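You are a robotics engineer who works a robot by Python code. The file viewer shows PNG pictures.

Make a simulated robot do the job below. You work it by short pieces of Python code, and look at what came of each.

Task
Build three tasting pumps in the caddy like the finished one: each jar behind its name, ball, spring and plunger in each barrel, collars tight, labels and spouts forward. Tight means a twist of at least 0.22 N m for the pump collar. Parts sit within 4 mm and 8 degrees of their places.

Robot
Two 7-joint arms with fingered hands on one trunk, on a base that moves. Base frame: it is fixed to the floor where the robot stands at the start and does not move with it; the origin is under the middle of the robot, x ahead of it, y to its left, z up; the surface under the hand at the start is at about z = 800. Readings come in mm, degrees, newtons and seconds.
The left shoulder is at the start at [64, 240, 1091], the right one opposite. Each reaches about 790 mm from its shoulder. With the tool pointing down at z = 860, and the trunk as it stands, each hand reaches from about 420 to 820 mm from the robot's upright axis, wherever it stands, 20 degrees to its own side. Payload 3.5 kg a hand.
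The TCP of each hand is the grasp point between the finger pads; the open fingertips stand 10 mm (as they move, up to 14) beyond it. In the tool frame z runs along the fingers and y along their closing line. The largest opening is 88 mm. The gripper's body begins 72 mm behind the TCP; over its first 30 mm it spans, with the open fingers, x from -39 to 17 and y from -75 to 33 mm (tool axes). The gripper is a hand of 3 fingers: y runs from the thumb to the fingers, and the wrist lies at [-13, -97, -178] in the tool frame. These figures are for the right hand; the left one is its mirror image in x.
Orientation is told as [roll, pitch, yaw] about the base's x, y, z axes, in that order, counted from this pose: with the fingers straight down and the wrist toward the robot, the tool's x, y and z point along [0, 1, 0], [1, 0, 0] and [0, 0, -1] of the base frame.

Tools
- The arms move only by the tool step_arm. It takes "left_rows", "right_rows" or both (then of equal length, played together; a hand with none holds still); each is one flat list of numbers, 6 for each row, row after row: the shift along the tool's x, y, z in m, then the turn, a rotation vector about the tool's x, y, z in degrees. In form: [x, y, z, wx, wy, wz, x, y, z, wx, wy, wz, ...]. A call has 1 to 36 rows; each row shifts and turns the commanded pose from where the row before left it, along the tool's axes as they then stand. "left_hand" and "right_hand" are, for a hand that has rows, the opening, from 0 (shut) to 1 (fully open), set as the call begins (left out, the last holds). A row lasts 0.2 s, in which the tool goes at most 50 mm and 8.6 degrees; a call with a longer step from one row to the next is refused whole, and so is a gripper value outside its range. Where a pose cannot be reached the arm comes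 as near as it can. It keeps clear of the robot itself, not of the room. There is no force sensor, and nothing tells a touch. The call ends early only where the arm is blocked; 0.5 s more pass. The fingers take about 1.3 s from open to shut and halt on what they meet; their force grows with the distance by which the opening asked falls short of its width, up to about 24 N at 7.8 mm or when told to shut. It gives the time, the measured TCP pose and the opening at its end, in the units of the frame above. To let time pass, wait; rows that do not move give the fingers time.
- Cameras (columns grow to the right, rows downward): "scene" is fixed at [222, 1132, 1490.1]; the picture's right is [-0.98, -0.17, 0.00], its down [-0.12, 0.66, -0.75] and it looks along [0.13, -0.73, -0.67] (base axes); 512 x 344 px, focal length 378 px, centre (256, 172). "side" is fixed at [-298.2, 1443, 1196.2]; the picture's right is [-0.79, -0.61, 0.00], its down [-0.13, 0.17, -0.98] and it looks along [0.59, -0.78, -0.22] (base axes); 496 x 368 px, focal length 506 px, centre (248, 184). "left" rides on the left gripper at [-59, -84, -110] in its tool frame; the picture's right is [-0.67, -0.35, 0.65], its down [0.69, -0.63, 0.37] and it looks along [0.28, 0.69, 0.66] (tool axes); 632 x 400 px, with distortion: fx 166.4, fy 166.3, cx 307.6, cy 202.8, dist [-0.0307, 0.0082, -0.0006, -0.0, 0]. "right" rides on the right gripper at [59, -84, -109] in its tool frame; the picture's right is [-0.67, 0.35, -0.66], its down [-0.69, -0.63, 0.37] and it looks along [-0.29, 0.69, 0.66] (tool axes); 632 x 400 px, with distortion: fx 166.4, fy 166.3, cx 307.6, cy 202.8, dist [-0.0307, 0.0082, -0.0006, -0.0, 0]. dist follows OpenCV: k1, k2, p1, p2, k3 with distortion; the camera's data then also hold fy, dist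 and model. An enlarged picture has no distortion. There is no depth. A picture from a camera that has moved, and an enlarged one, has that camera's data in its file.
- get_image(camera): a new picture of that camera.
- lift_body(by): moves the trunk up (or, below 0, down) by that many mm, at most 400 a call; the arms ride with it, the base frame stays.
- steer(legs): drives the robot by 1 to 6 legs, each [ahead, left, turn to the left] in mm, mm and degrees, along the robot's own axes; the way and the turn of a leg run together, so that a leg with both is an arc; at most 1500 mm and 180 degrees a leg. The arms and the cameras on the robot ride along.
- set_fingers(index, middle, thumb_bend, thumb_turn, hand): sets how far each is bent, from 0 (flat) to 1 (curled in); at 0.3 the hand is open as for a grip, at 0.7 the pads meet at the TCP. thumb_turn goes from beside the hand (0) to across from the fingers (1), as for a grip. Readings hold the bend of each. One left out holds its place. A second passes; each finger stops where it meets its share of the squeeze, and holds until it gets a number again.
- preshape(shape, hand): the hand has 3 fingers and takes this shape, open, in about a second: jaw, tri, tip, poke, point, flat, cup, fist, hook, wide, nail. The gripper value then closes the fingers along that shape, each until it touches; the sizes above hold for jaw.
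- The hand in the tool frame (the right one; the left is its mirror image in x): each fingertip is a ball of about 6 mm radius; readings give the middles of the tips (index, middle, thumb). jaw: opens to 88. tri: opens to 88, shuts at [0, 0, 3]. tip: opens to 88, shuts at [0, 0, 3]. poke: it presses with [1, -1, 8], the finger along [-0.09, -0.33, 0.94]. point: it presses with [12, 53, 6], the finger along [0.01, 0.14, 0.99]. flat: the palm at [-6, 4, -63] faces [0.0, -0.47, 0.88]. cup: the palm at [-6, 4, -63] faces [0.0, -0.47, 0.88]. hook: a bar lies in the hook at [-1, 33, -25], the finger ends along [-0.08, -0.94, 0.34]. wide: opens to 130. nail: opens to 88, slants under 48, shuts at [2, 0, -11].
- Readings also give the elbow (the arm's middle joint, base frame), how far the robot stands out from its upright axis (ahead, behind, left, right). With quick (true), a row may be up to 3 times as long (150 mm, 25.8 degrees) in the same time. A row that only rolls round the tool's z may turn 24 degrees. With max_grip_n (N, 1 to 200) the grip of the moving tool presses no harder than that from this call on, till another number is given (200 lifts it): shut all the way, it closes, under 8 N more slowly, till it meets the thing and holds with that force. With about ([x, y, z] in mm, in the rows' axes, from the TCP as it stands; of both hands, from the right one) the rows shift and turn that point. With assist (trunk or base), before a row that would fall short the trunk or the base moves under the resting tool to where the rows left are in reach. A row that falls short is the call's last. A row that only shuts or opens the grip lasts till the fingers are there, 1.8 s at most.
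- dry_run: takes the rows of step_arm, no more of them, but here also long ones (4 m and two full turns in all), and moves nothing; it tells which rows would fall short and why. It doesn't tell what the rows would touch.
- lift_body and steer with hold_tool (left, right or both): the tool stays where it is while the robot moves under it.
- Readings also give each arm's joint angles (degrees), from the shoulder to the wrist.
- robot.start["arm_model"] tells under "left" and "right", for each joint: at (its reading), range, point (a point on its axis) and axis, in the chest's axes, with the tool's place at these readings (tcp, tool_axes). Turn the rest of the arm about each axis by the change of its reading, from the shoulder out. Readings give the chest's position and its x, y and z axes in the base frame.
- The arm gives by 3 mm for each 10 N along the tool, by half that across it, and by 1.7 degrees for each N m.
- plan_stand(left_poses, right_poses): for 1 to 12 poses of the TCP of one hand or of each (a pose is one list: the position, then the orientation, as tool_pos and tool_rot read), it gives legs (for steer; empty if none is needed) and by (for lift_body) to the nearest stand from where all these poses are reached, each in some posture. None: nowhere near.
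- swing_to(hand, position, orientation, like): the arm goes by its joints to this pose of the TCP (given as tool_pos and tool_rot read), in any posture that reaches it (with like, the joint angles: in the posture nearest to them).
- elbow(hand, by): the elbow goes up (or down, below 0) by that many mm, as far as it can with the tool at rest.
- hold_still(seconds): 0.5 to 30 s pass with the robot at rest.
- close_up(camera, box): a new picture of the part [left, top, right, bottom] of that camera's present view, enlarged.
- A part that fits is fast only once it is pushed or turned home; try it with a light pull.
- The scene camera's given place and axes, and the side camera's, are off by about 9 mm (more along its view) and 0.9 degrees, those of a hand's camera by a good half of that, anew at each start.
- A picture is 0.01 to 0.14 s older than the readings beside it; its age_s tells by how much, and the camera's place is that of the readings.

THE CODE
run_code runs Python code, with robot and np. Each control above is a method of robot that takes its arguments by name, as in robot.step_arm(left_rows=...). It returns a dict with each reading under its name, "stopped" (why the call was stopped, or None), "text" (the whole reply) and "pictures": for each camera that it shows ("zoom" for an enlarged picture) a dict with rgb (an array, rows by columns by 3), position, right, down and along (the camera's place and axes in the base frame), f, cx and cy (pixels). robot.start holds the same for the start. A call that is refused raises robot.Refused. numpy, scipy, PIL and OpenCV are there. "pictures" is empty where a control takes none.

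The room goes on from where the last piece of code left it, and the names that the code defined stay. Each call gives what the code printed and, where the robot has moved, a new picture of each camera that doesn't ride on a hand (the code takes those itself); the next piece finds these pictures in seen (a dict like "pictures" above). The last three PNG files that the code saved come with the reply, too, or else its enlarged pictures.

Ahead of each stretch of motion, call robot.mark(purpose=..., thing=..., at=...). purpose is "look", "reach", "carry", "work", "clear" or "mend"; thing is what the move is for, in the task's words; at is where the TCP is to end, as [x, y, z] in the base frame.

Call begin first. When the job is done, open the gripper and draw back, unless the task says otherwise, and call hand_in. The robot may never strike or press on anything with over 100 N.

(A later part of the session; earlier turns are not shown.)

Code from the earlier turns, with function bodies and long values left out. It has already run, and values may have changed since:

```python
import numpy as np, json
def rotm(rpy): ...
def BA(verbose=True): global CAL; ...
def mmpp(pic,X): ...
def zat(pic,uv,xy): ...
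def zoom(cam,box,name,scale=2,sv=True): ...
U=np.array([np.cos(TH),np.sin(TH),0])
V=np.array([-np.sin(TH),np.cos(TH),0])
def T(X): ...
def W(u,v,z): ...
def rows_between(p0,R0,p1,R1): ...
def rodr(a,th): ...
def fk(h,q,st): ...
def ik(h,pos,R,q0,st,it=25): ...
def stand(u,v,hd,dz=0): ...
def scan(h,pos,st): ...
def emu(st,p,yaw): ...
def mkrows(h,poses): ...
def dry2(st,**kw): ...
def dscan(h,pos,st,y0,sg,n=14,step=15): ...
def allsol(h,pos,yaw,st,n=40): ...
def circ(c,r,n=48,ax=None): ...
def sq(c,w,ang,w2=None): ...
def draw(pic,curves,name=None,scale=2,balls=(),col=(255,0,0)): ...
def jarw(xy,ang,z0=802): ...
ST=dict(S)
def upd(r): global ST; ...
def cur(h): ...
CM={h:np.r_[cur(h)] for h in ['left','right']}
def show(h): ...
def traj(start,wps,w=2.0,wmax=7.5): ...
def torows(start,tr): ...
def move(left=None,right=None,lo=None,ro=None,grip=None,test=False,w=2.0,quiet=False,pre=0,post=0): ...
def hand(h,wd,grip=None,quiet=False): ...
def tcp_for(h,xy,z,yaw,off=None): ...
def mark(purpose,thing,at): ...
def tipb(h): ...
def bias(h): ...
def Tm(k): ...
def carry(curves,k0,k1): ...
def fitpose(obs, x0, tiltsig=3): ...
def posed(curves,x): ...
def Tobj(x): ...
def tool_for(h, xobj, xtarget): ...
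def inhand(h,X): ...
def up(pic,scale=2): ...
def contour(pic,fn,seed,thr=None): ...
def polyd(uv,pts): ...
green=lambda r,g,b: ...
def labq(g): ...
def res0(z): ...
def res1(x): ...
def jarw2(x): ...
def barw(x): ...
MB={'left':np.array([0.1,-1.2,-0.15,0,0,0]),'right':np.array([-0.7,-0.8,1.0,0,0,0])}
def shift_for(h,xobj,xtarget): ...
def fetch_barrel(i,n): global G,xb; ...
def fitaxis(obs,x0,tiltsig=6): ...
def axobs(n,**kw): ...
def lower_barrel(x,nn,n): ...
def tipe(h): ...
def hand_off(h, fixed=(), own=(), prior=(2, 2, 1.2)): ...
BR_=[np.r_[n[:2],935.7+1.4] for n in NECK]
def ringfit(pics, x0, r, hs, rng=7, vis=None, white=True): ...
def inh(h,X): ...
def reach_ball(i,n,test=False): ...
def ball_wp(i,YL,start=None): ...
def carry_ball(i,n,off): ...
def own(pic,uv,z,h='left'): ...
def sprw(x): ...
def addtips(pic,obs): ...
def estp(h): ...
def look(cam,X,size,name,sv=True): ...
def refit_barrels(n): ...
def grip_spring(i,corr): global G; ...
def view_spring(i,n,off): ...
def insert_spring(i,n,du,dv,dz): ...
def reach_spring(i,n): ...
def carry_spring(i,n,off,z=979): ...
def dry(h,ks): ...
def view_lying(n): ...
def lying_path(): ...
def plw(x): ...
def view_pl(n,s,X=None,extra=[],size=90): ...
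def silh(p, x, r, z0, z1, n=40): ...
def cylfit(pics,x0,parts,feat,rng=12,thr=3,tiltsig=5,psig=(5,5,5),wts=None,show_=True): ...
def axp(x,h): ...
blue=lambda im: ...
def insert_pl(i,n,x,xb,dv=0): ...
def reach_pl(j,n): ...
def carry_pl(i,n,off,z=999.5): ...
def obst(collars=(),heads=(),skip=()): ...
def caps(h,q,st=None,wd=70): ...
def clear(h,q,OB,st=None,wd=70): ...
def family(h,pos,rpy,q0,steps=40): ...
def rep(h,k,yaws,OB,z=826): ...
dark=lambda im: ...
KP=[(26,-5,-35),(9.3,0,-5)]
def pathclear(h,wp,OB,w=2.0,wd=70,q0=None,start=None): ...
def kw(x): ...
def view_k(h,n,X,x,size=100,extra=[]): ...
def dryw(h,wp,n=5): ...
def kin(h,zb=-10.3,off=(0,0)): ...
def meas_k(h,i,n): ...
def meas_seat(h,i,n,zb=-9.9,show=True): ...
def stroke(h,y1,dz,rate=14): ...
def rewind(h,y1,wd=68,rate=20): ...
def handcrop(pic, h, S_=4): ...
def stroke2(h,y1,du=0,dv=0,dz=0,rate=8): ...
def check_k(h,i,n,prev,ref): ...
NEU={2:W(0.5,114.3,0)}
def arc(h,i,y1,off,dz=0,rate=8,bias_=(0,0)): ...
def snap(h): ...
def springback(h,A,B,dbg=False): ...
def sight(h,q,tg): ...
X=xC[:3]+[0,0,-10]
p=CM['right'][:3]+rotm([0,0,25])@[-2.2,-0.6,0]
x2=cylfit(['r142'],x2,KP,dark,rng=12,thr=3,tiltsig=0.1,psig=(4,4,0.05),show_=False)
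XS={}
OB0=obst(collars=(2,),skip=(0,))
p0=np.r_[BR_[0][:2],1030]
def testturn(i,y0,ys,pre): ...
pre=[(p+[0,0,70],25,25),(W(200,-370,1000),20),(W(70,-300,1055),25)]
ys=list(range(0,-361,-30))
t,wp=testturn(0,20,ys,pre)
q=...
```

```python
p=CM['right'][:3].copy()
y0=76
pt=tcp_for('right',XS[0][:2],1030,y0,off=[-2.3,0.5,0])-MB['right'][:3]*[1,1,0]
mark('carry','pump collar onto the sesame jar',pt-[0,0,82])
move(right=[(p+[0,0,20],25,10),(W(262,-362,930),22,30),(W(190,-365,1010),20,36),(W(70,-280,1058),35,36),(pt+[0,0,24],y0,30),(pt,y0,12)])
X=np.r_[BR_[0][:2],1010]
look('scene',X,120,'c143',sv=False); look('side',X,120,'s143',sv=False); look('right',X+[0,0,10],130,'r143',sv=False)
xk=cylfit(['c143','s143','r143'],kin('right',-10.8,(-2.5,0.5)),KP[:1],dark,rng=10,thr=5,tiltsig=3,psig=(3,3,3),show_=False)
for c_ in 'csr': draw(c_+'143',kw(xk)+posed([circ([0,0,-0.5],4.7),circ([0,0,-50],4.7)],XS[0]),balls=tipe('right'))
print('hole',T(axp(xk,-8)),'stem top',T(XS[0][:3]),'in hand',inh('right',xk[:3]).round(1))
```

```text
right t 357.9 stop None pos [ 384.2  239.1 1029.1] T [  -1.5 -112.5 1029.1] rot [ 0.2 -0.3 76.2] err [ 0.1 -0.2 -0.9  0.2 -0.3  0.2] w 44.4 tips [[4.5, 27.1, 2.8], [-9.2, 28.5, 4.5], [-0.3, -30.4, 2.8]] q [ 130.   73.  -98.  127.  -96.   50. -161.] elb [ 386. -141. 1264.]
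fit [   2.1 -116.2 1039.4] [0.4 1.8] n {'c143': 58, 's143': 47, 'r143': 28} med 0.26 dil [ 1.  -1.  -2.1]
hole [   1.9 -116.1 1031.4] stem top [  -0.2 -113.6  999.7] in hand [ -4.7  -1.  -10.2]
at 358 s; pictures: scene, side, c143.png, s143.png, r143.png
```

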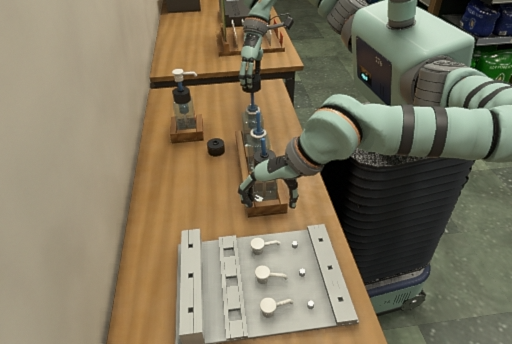

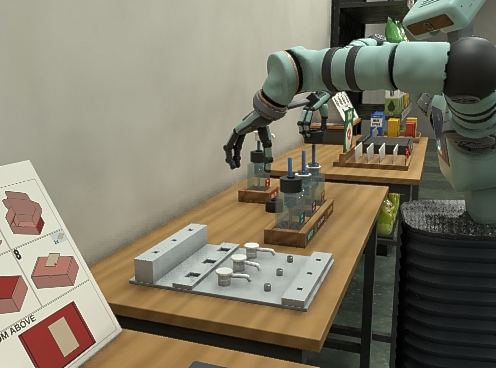

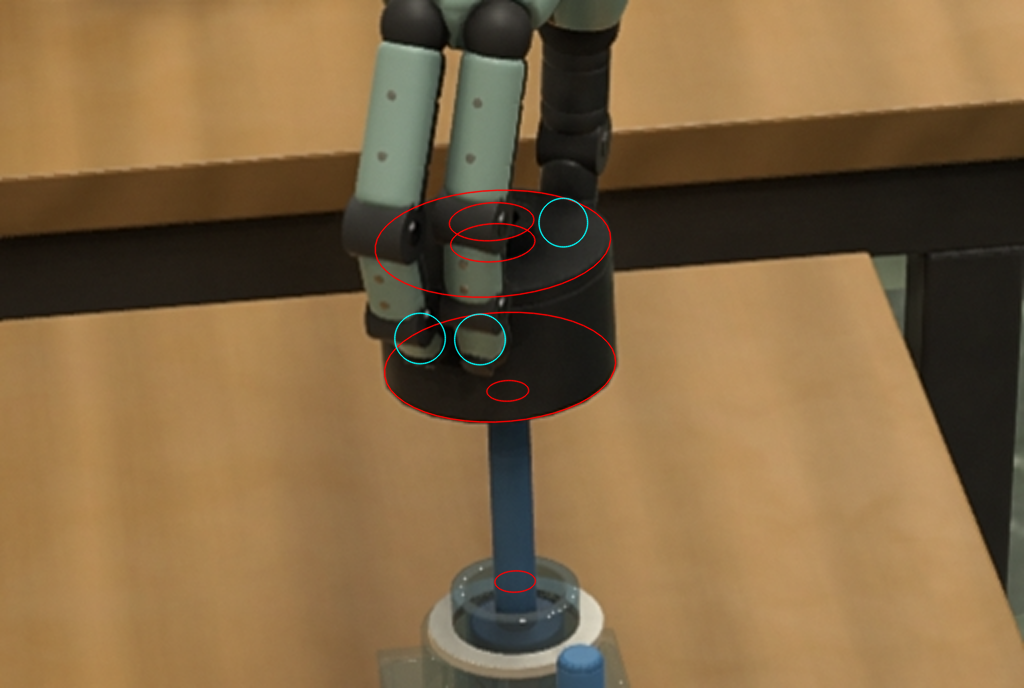

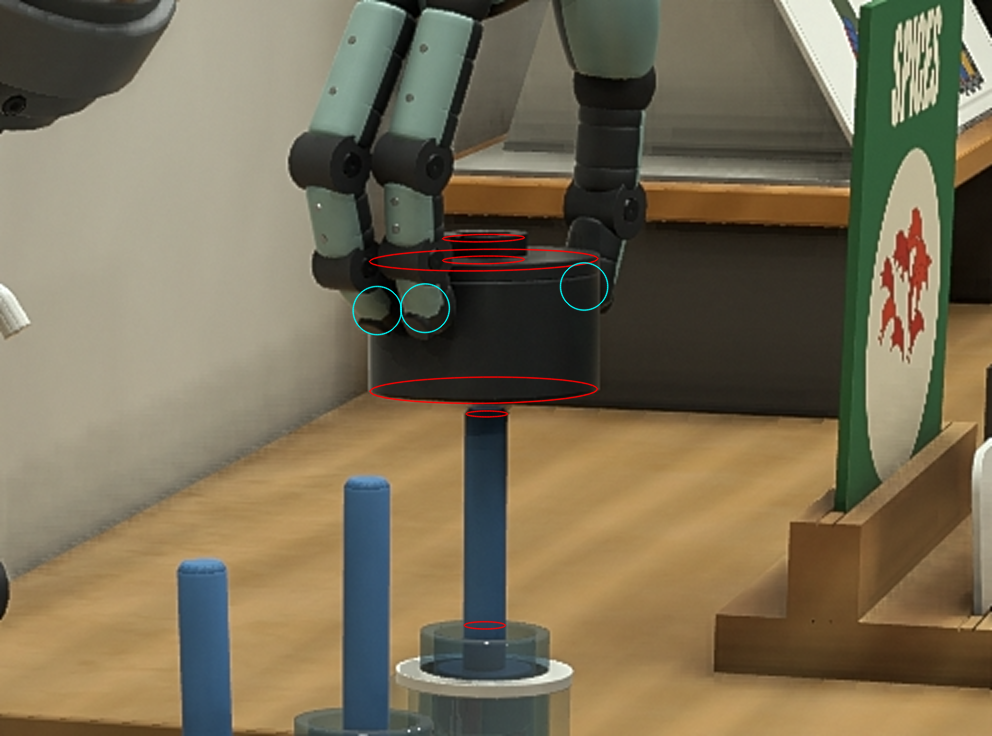

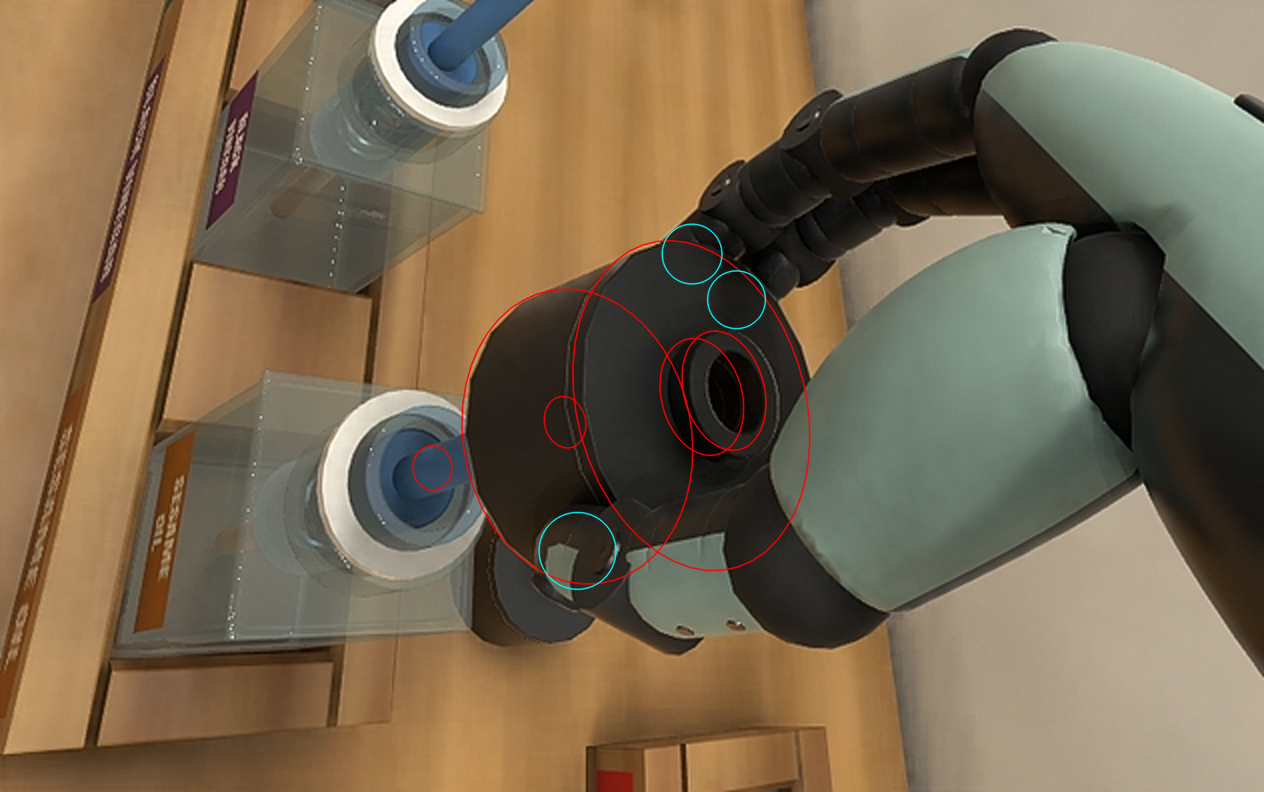

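```python
p=CM['right'][:3]-1.9*U+2.3*V
move(right=[(p-[0,0,8],y0,6),(p-[0,0,44],y0,9)])
def meas_k2(h,i,n,zb,off):
    c=h[0]; X=np.r_[BR_[i][:2],975]
    look('scene',X,130,'c'+n,sv=False); look('side',X,130,'s'+n,sv=False); look(h,X+[0,0,10],130,c+n,sv=False)
    xk=cylfit(['c'+n,'s'+n,c+n],kin(h,zb,off),KP[:1],dark,rng=10,thr=5,tiltsig=3,psig=(3,3,3),show_=False)
    for c_ in 'cs'+c: draw(c_+n,kw(xk),balls=tipe(h))
    print('bottom',T(axp(xk,-35)),'barrel',T(BR_[i]),'in hand',inh(h,xk[:3]).round(1)); return xk
xk=meas_k2('right',0,'144',-10.2,(-4,-0.5))
```

```text
right t 360.0 stop None pos [380.1 240.8 985.6] T [  -4.9 -109.7  985.6] rot [ 0.2 -0.3 76.2] err [-1.5 -0.1 -0.4  0.2 -0.3  0.2] w 44.0 tips [[3.8, 26.8, 4.7], [-9.2, 28.5, 4.5], [-0.5, -30.3, 2.2]] q [ 127.   71. -102.  130. -106.   44. -151.] elb [ 395. -134. 1252.]
fit [  -0.3 -113.3  996. ] [0.3 1.6] n {'c144': 69, 's144': 47, 'r144': 18} med 0.51 dil [ 1.1  2.2 -0.2]
bottom [  -1.1 -112.9  961. ] barrel [  -1.3 -113.5  938. ] in hand [ -4.5  -0.9 -10.6]
at 360 s; pictures: scene, side, c144.png, s144.png, r144.png
```

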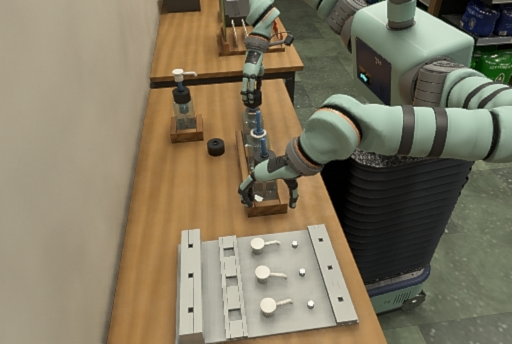

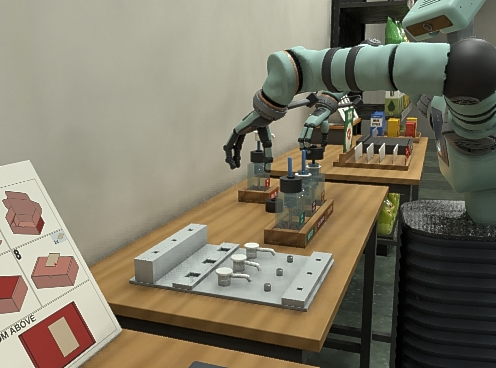

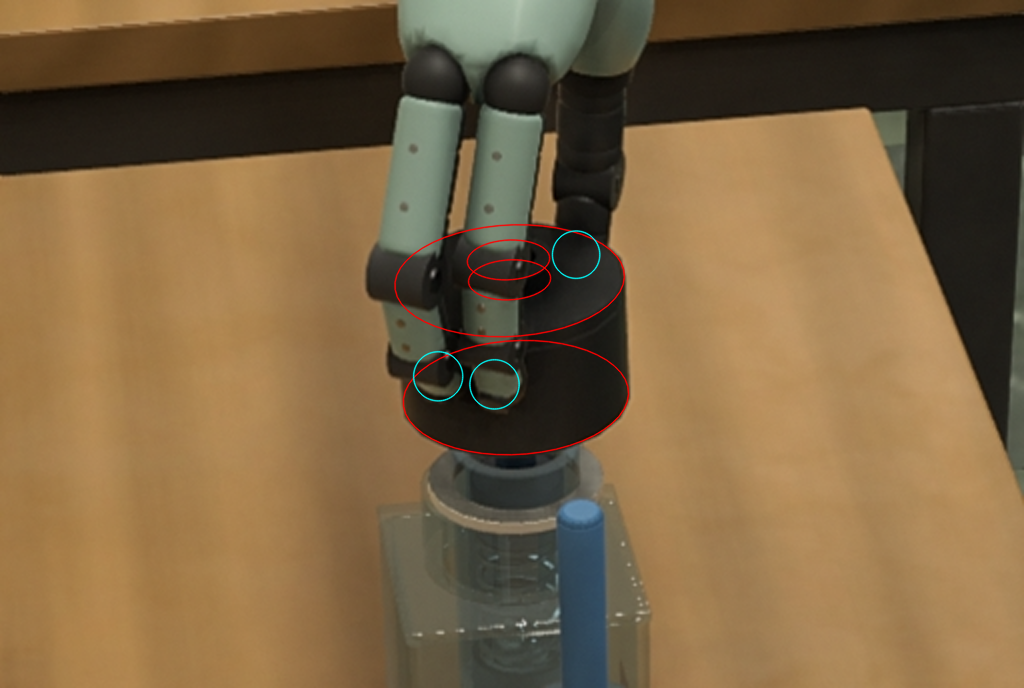

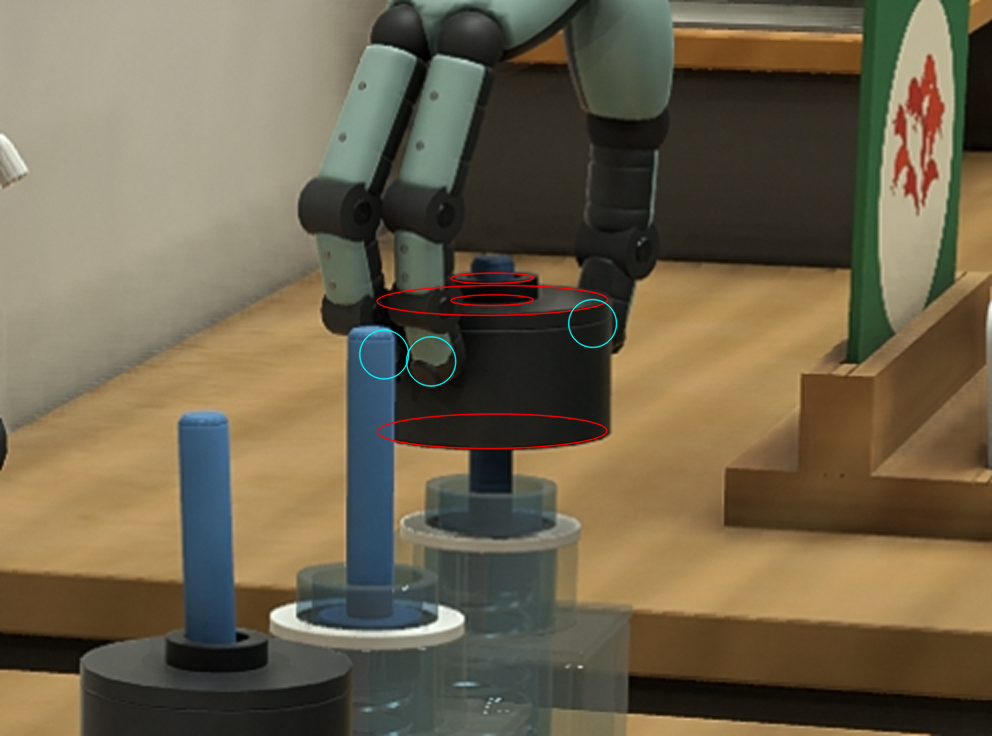

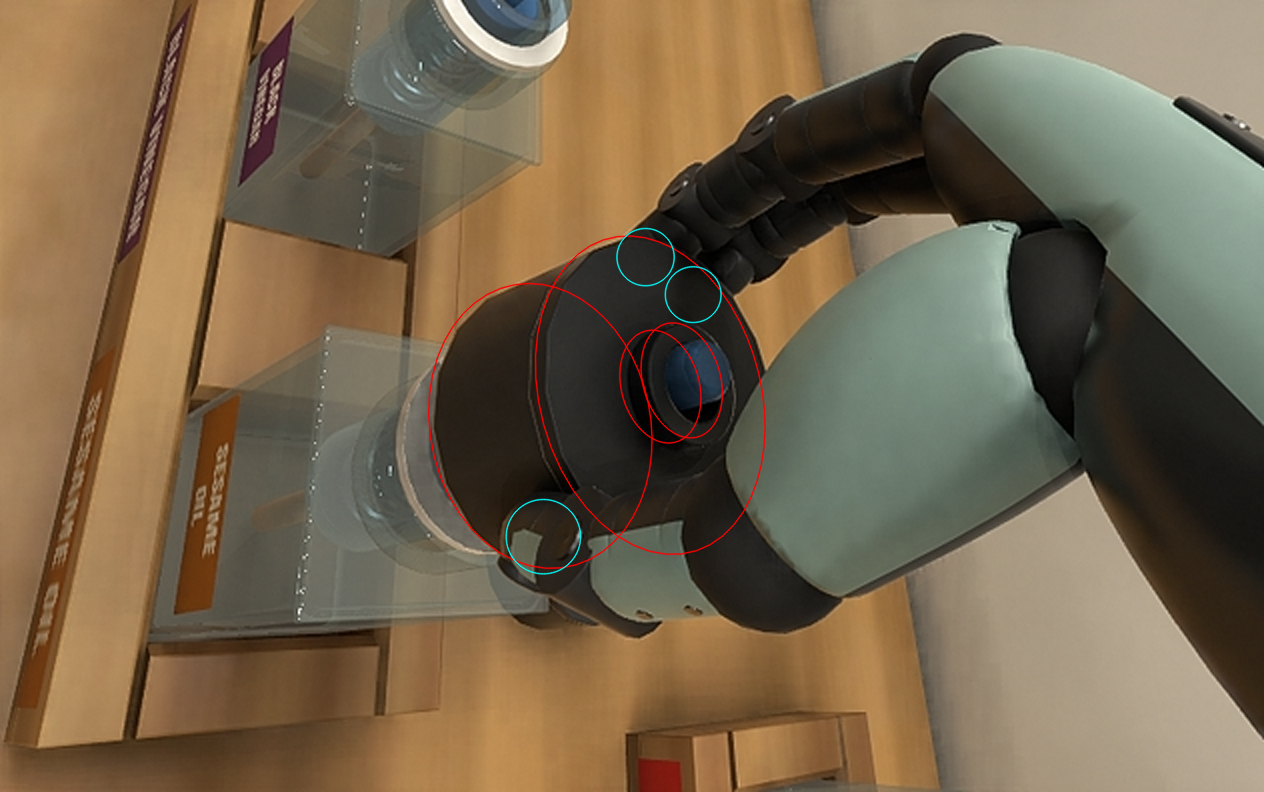

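```python
p=CM['right'][:3]-0.4*V
move(right=[(p-[0,0,20],y0,9),(p-[0,0,33],y0,5)])
xk=meas_k2('right',0,'145',-10.6,(-4.3,-0.8))
NEU[0]=np.r_[BR_[0][:2],0]; NEU[1]=np.r_[BR_[1][:2],0]
```

```text
right t 361.8 stop None pos [380.9 239.8 952.9] T [  -4.4 -110.9  952.9] rot [ 0.2 -0.3 76.2] err [-0.8 -0.7 -0.1  0.2 -0.3  0.2] w 44.6 tips [[5.1, 26.9, 3.1], [-9.3, 29.0, 3.3], [-0.5, -30.3, 2.2]] q [ 123.   69. -104.  131. -114.   43. -145.] elb [ 402. -128. 1234.]
fit [  -0.2 -115.   964.6] [-0.4  0.3] n {'c145': 67, 's145': 53, 'r145': 58} med 0.43 dil [ 1.5  1.6 -1.3]
bottom [  -0.5 -115.1  929.6] barrel [  -1.3 -113.5  938. ] in hand [ -5.1  -1.  -11.8]
at 362 s; pictures: scene, side, c145.png, s145.png, r145.png
```

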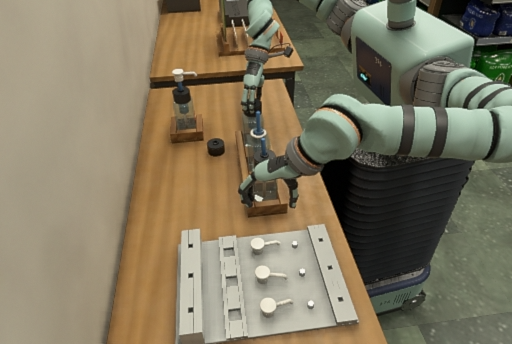

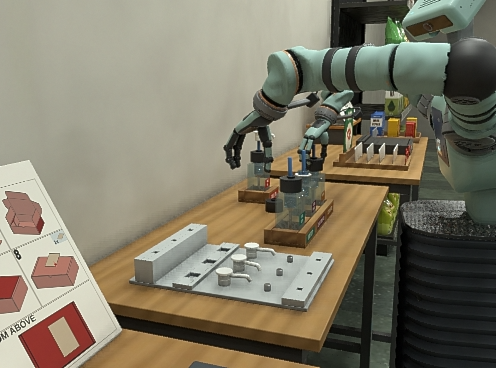

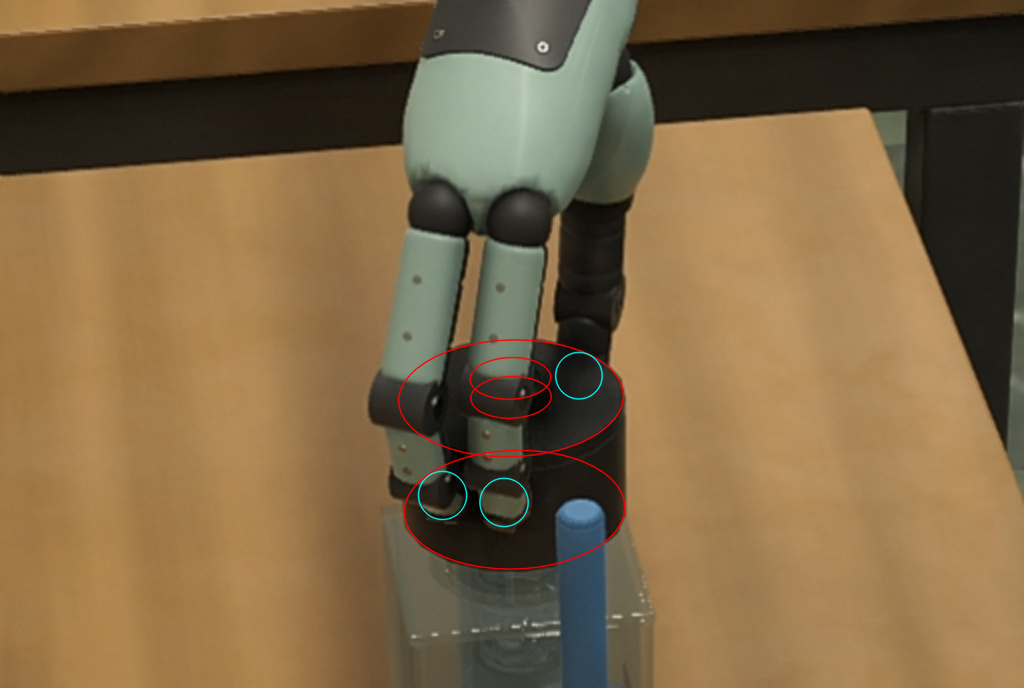

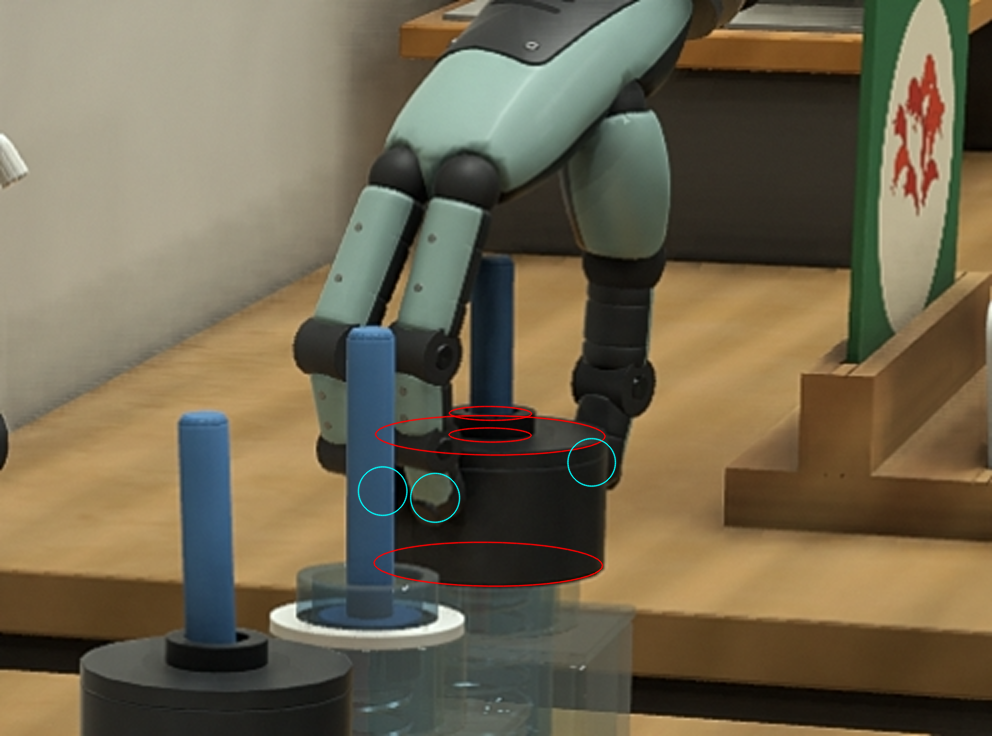

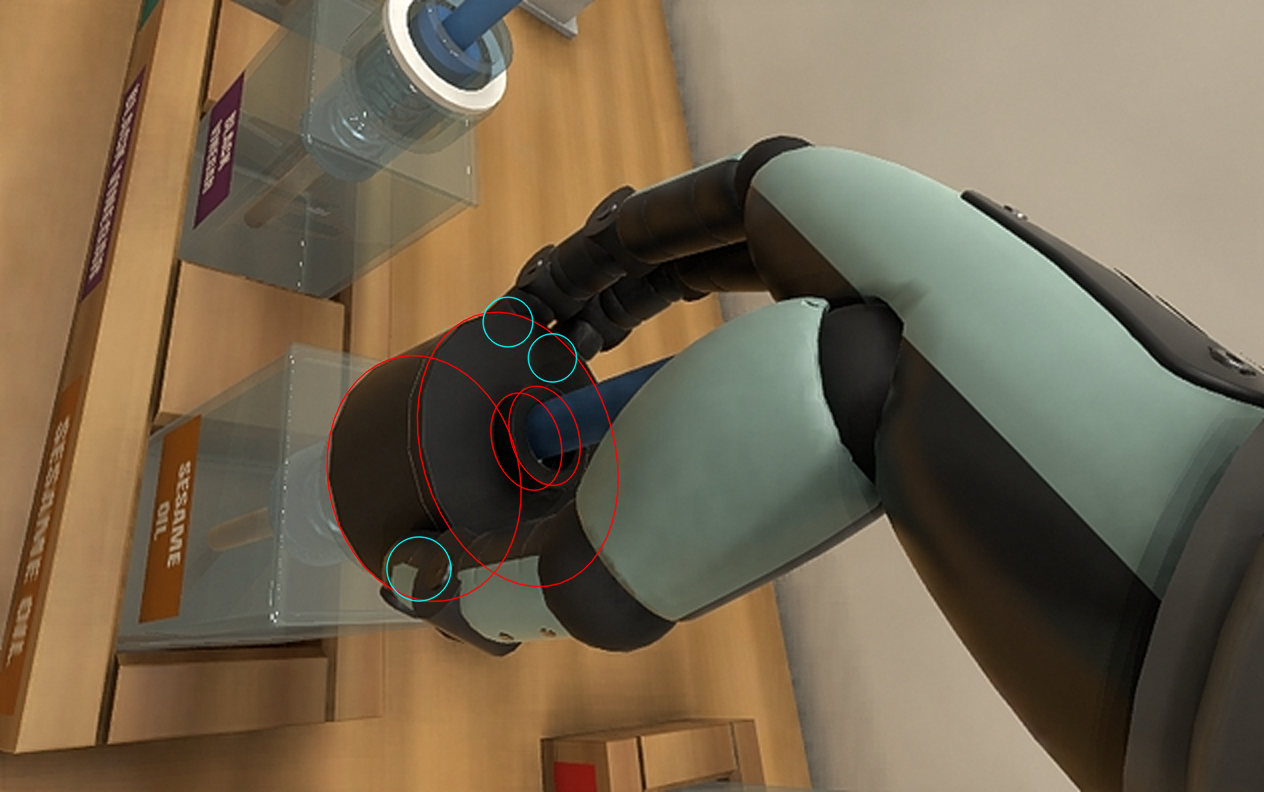

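```python
def arc2(h,i,y1,off,dz=0,rate=14,bias_=(0,0),press=0,test=False):
    y0=CM[h][5]; z0=CM[h][2]; n=max(2,int(abs(y1-y0)/10)); wp=[]
    for s in np.linspace(0,1,n+1)[1:]:
        y=y0+s*(y1-y0); p=NEU[i]-rotm([0,0,y])@np.array([off[0],off[1],0])-np.r_[bias_,0]; p[2]=z0-s*dz-press*min(1,abs(y-y0)/20); wp.append((p,y,40,rate))
    move(**{h:wp},w=1.5,test=test)
mark('work','pump collar on the sesame jar',np.r_[NEU[0][:2],948])
try: arc2('right',0,-246,(-4.3,-1.0),dz=3.5,bias_=(-0.5,-0.6),press=1.5)
except robot.Refused as e: print('refused',str(e)[:400])
else: xk=meas_k2('right',0,'146',-11.5,(-4.3,-0.8))
```

```text
right t 367.2 stop None pos [379.3 237.7 949.1] T [  -6.6 -112.4  949.1] rot [ -0.2  -0.1 114.3] err [-1.5 -0.3  1.1 -0.2 -0.1  0.3] w 44.0 tips [[4.8, 26.5, 3.3], [-8.8, 27.7, 3.9], [0.4, -29.9, 2.9]] q [  74.   57.  -45.  117. -106.   84.  138.] elb [ 432. -126. 1050.]
fit [   1.  -112.7  962.1] [-1.4  0.2] n {'c146': 71, 's146': 60, 'r146': 35} med 0.45 dil [ 1.2  1.9 -0.3]
bottom [   0.7 -113.5  927.2] barrel [  -1.3 -113.5  938. ] in hand [ -6.6  -0.6 -13.5]
at 367 s; pictures: scene, side, c146.png, s146.png, r146.png
```

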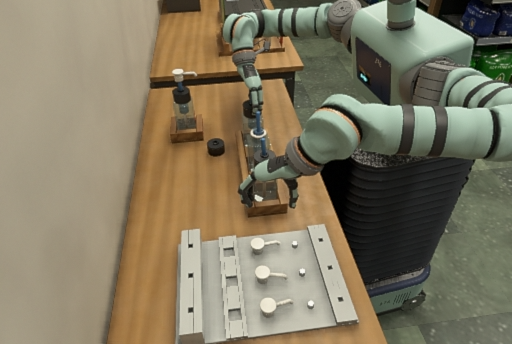

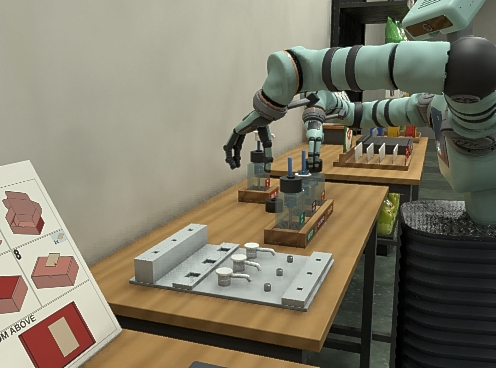

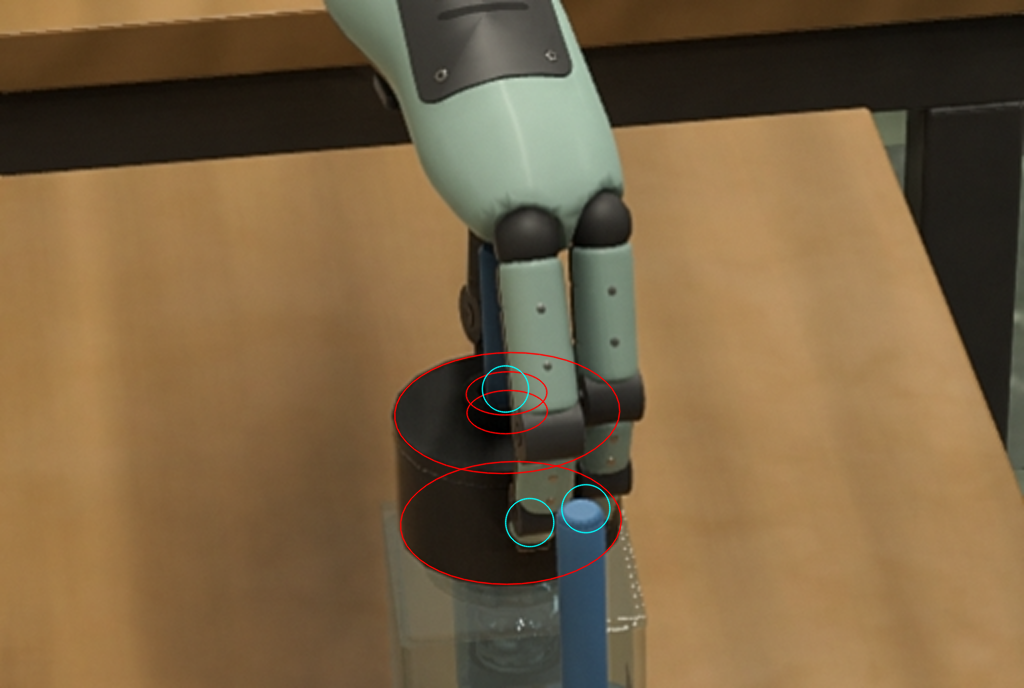

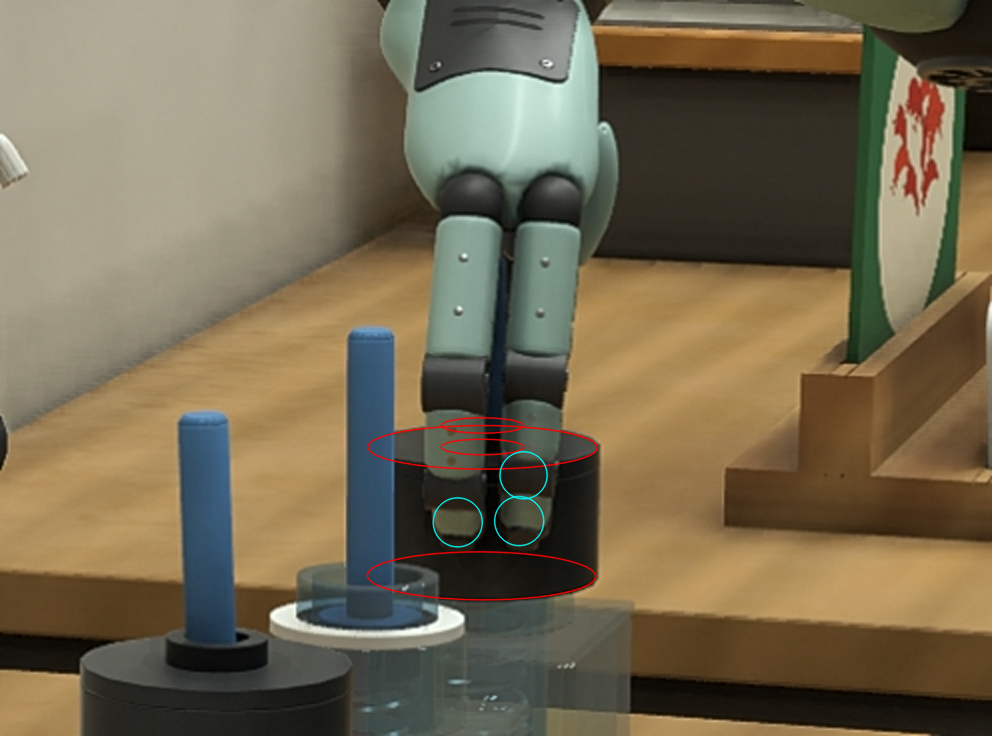

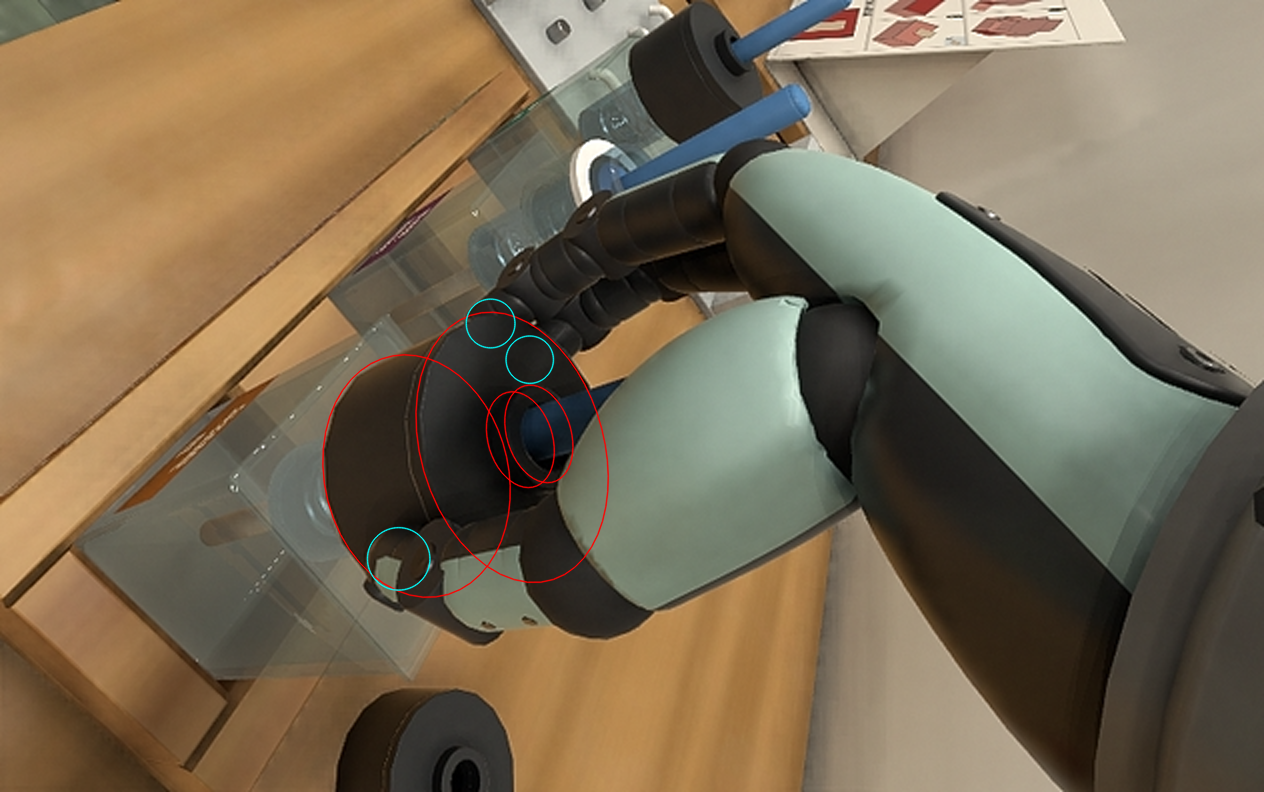

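```python
def rewind2(h,i,y1,z,off,wd=66,rate=20,bias_=(-0.5,-0.6)):
    y0=CM[h][5]; c=NEU[i]-np.r_[bias_,0]+[0,0,z]; e=c-rotm([0,0,y1])@np.array([off[0],off[1],0])
    move(**{h:[(c,y0+12,4,8),(c,y1-40,40,rate),(e,y1,40,rate)]},w=1.5,pre=2,**{'lo' if h=='left' else 'ro':wd})
NEU[0]=W(-0.4,-113.4,0)
rewind2('right',0,76,948,(-1.3,0))
xk=meas_k2('right',0,'147',-14,(-1.3,0))
```

```text
right t 372.7 stop None pos [383.2 240.3 949.2] T [  -2.1 -111.1  949.2] rot [-0.2 -0.3 76.3] err [-1.5  0.8  1.2 -0.2 -0.3  0.3] w 69.0 tips [[5.1, 39.2, 3.7], [-8.7, 38.9, 4.2], [0.0, -39.3, 2.5]] q [ 124.   69. -106.  131. -115.   42. -145.] elb [ 403. -126. 1236.]
fit [   0.2 -115.5  961.4] [0.1 0.2] n {'c147': 58, 's147': 57, 'r147': 64} med 0.36 dil [ 1.9  2.5 -0.5]
bottom [   0.  -115.4  926.4] barrel [  -1.3 -113.5  938. ] in hand [ -3.7  -1.9 -12.8]
at 373 s; pictures: scene, side, c147.png, s147.png, r147.png
```

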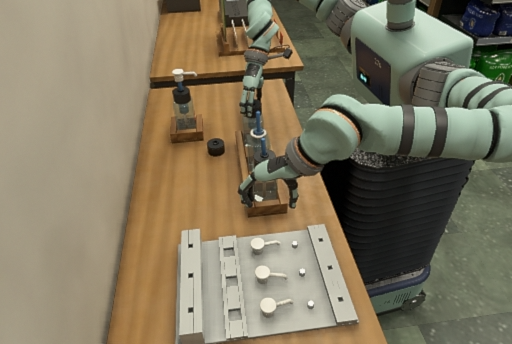

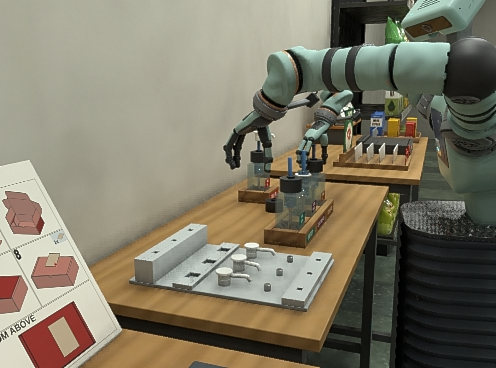

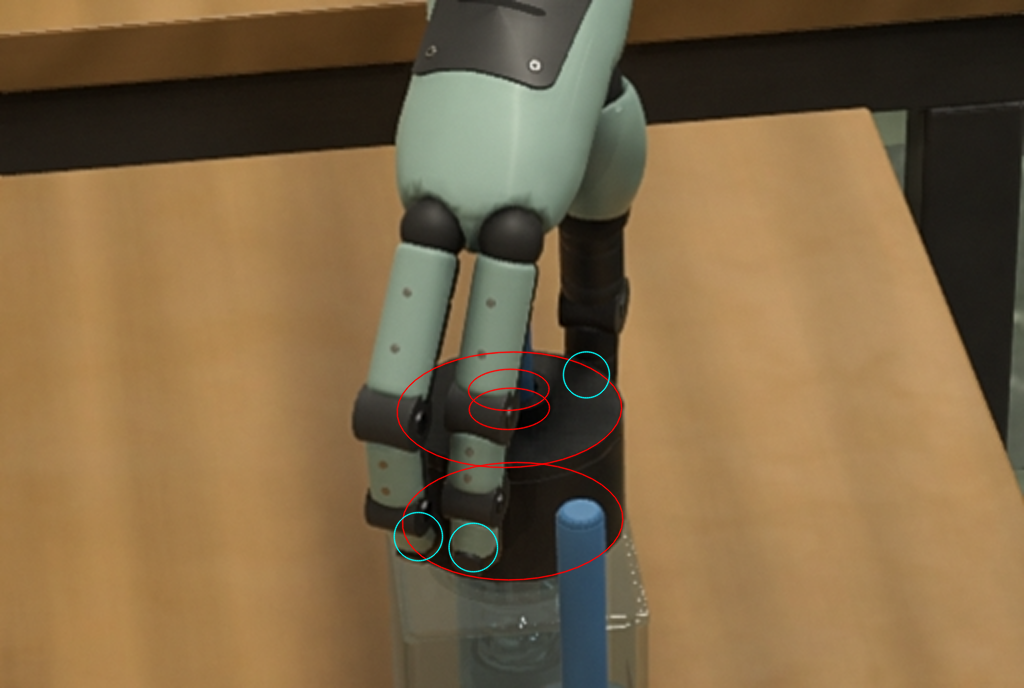

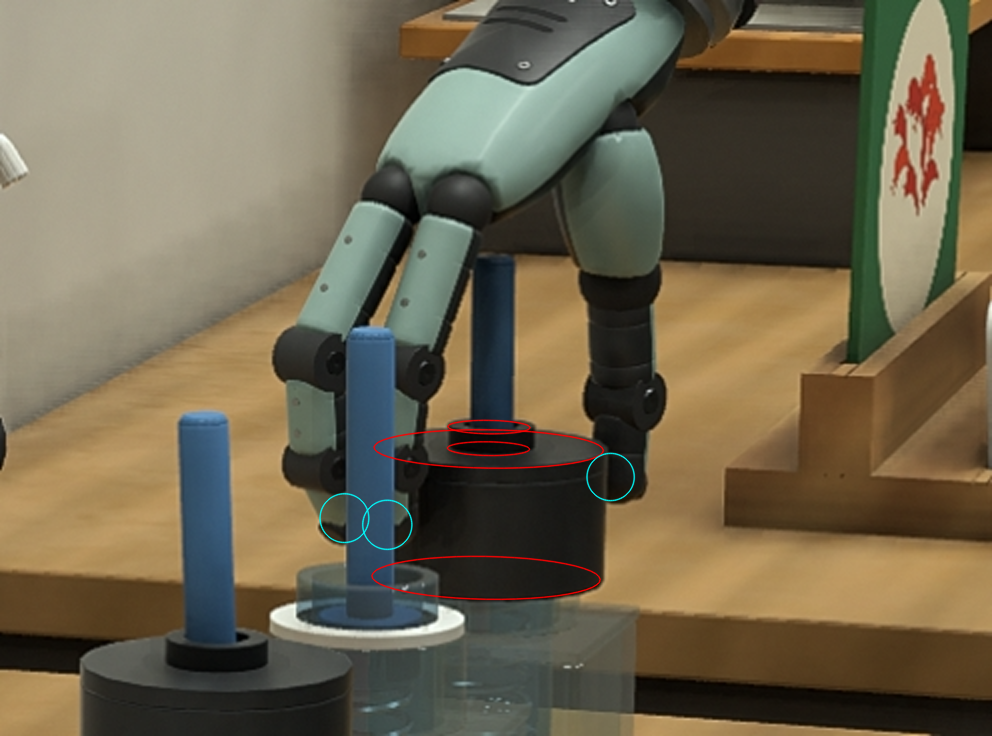

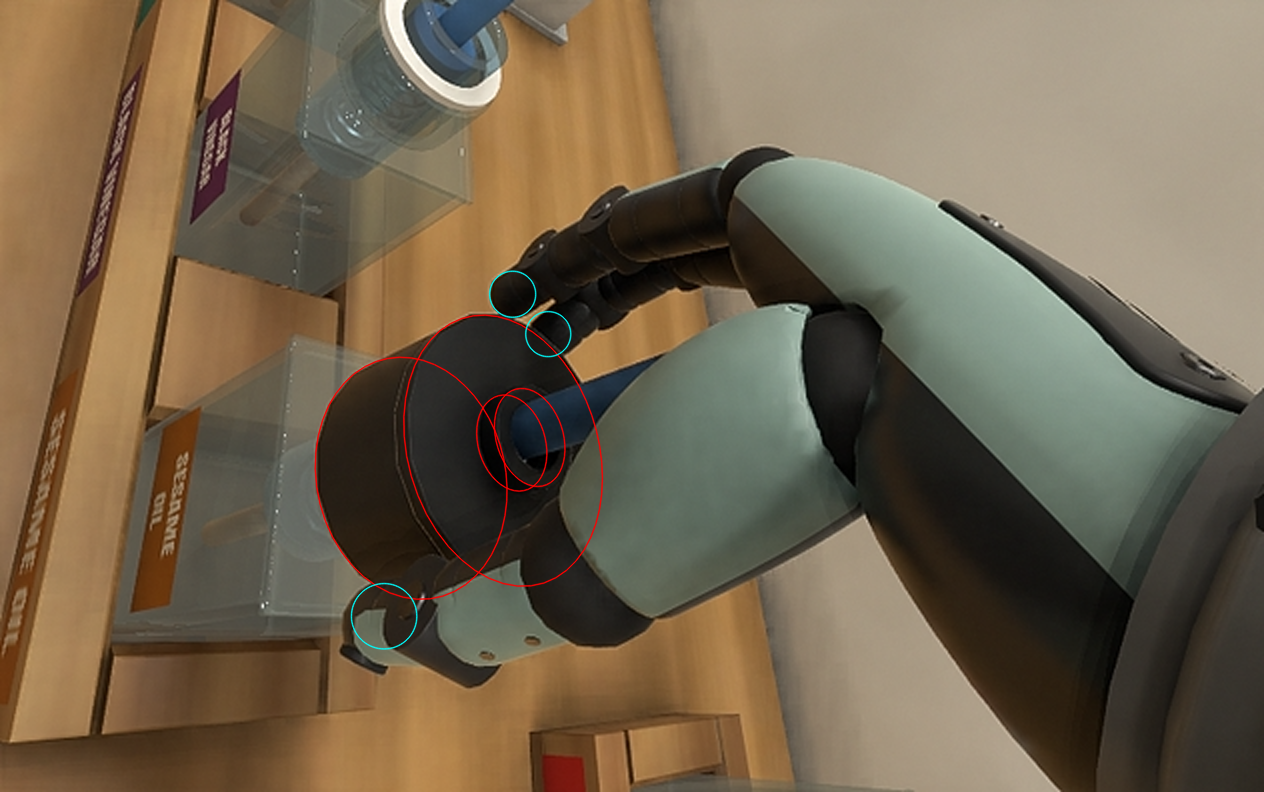

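```python
pc0=W(0.4,-114.1,948)
move(right=[(pc0,76,3)],w=1,ro=56,quiet=True)
hand('right',43.0,grip=16)
stroke('right',-246,4.2)
xk=meas_k2('right',0,'148',-13.5,(-1.5,0))
```

```text
right t 374.7 stop None pos [385.3 238.8 948.6] T [  -0.5 -113.1  948.6] rot [-0.2 -0.1 76.1] err [-1.2  0.7  0.6 -0.2 -0.1  0.1] w 43.3 tips [[5.1, 28.0, 3.2], [-10.8, 28.6, 4.0], [0.2, -29.1, 3.6]] q [ 124.   69. -106.  131. -114.   42. -145.] elb [ 404. -127. 1235.]
right t 380.2 stop None pos [384.9 237.5 944.4] T [  -1.3 -114.2  944.4] rot [  0.    0.1 114.4] err [-1.6 -0.6  0.6  0.   0.1  0.4] w 43.9 tips [[5.1, 28.0, 3.2], [-9.0, 27.8, 2.8], [0.1, -30.2, 1.8]] q [  73.   56.  -45.  116. -106.   84.  136.] elb [ 431. -123. 1047.]
fit [   1.8 -114.1  958.4] [-1.   0.7] n {'c148': 79, 's148': 55, 'r148': 22} med 0.31 dil [1.2 1.9 0. ]
bottom [   1.2 -114.5  923.4] barrel [  -1.3 -113.5  938. ] in hand [ -2.4   0.3 -14. ]
at 380 s; pictures: scene, side, c148.png, s148.png, r148.png
```

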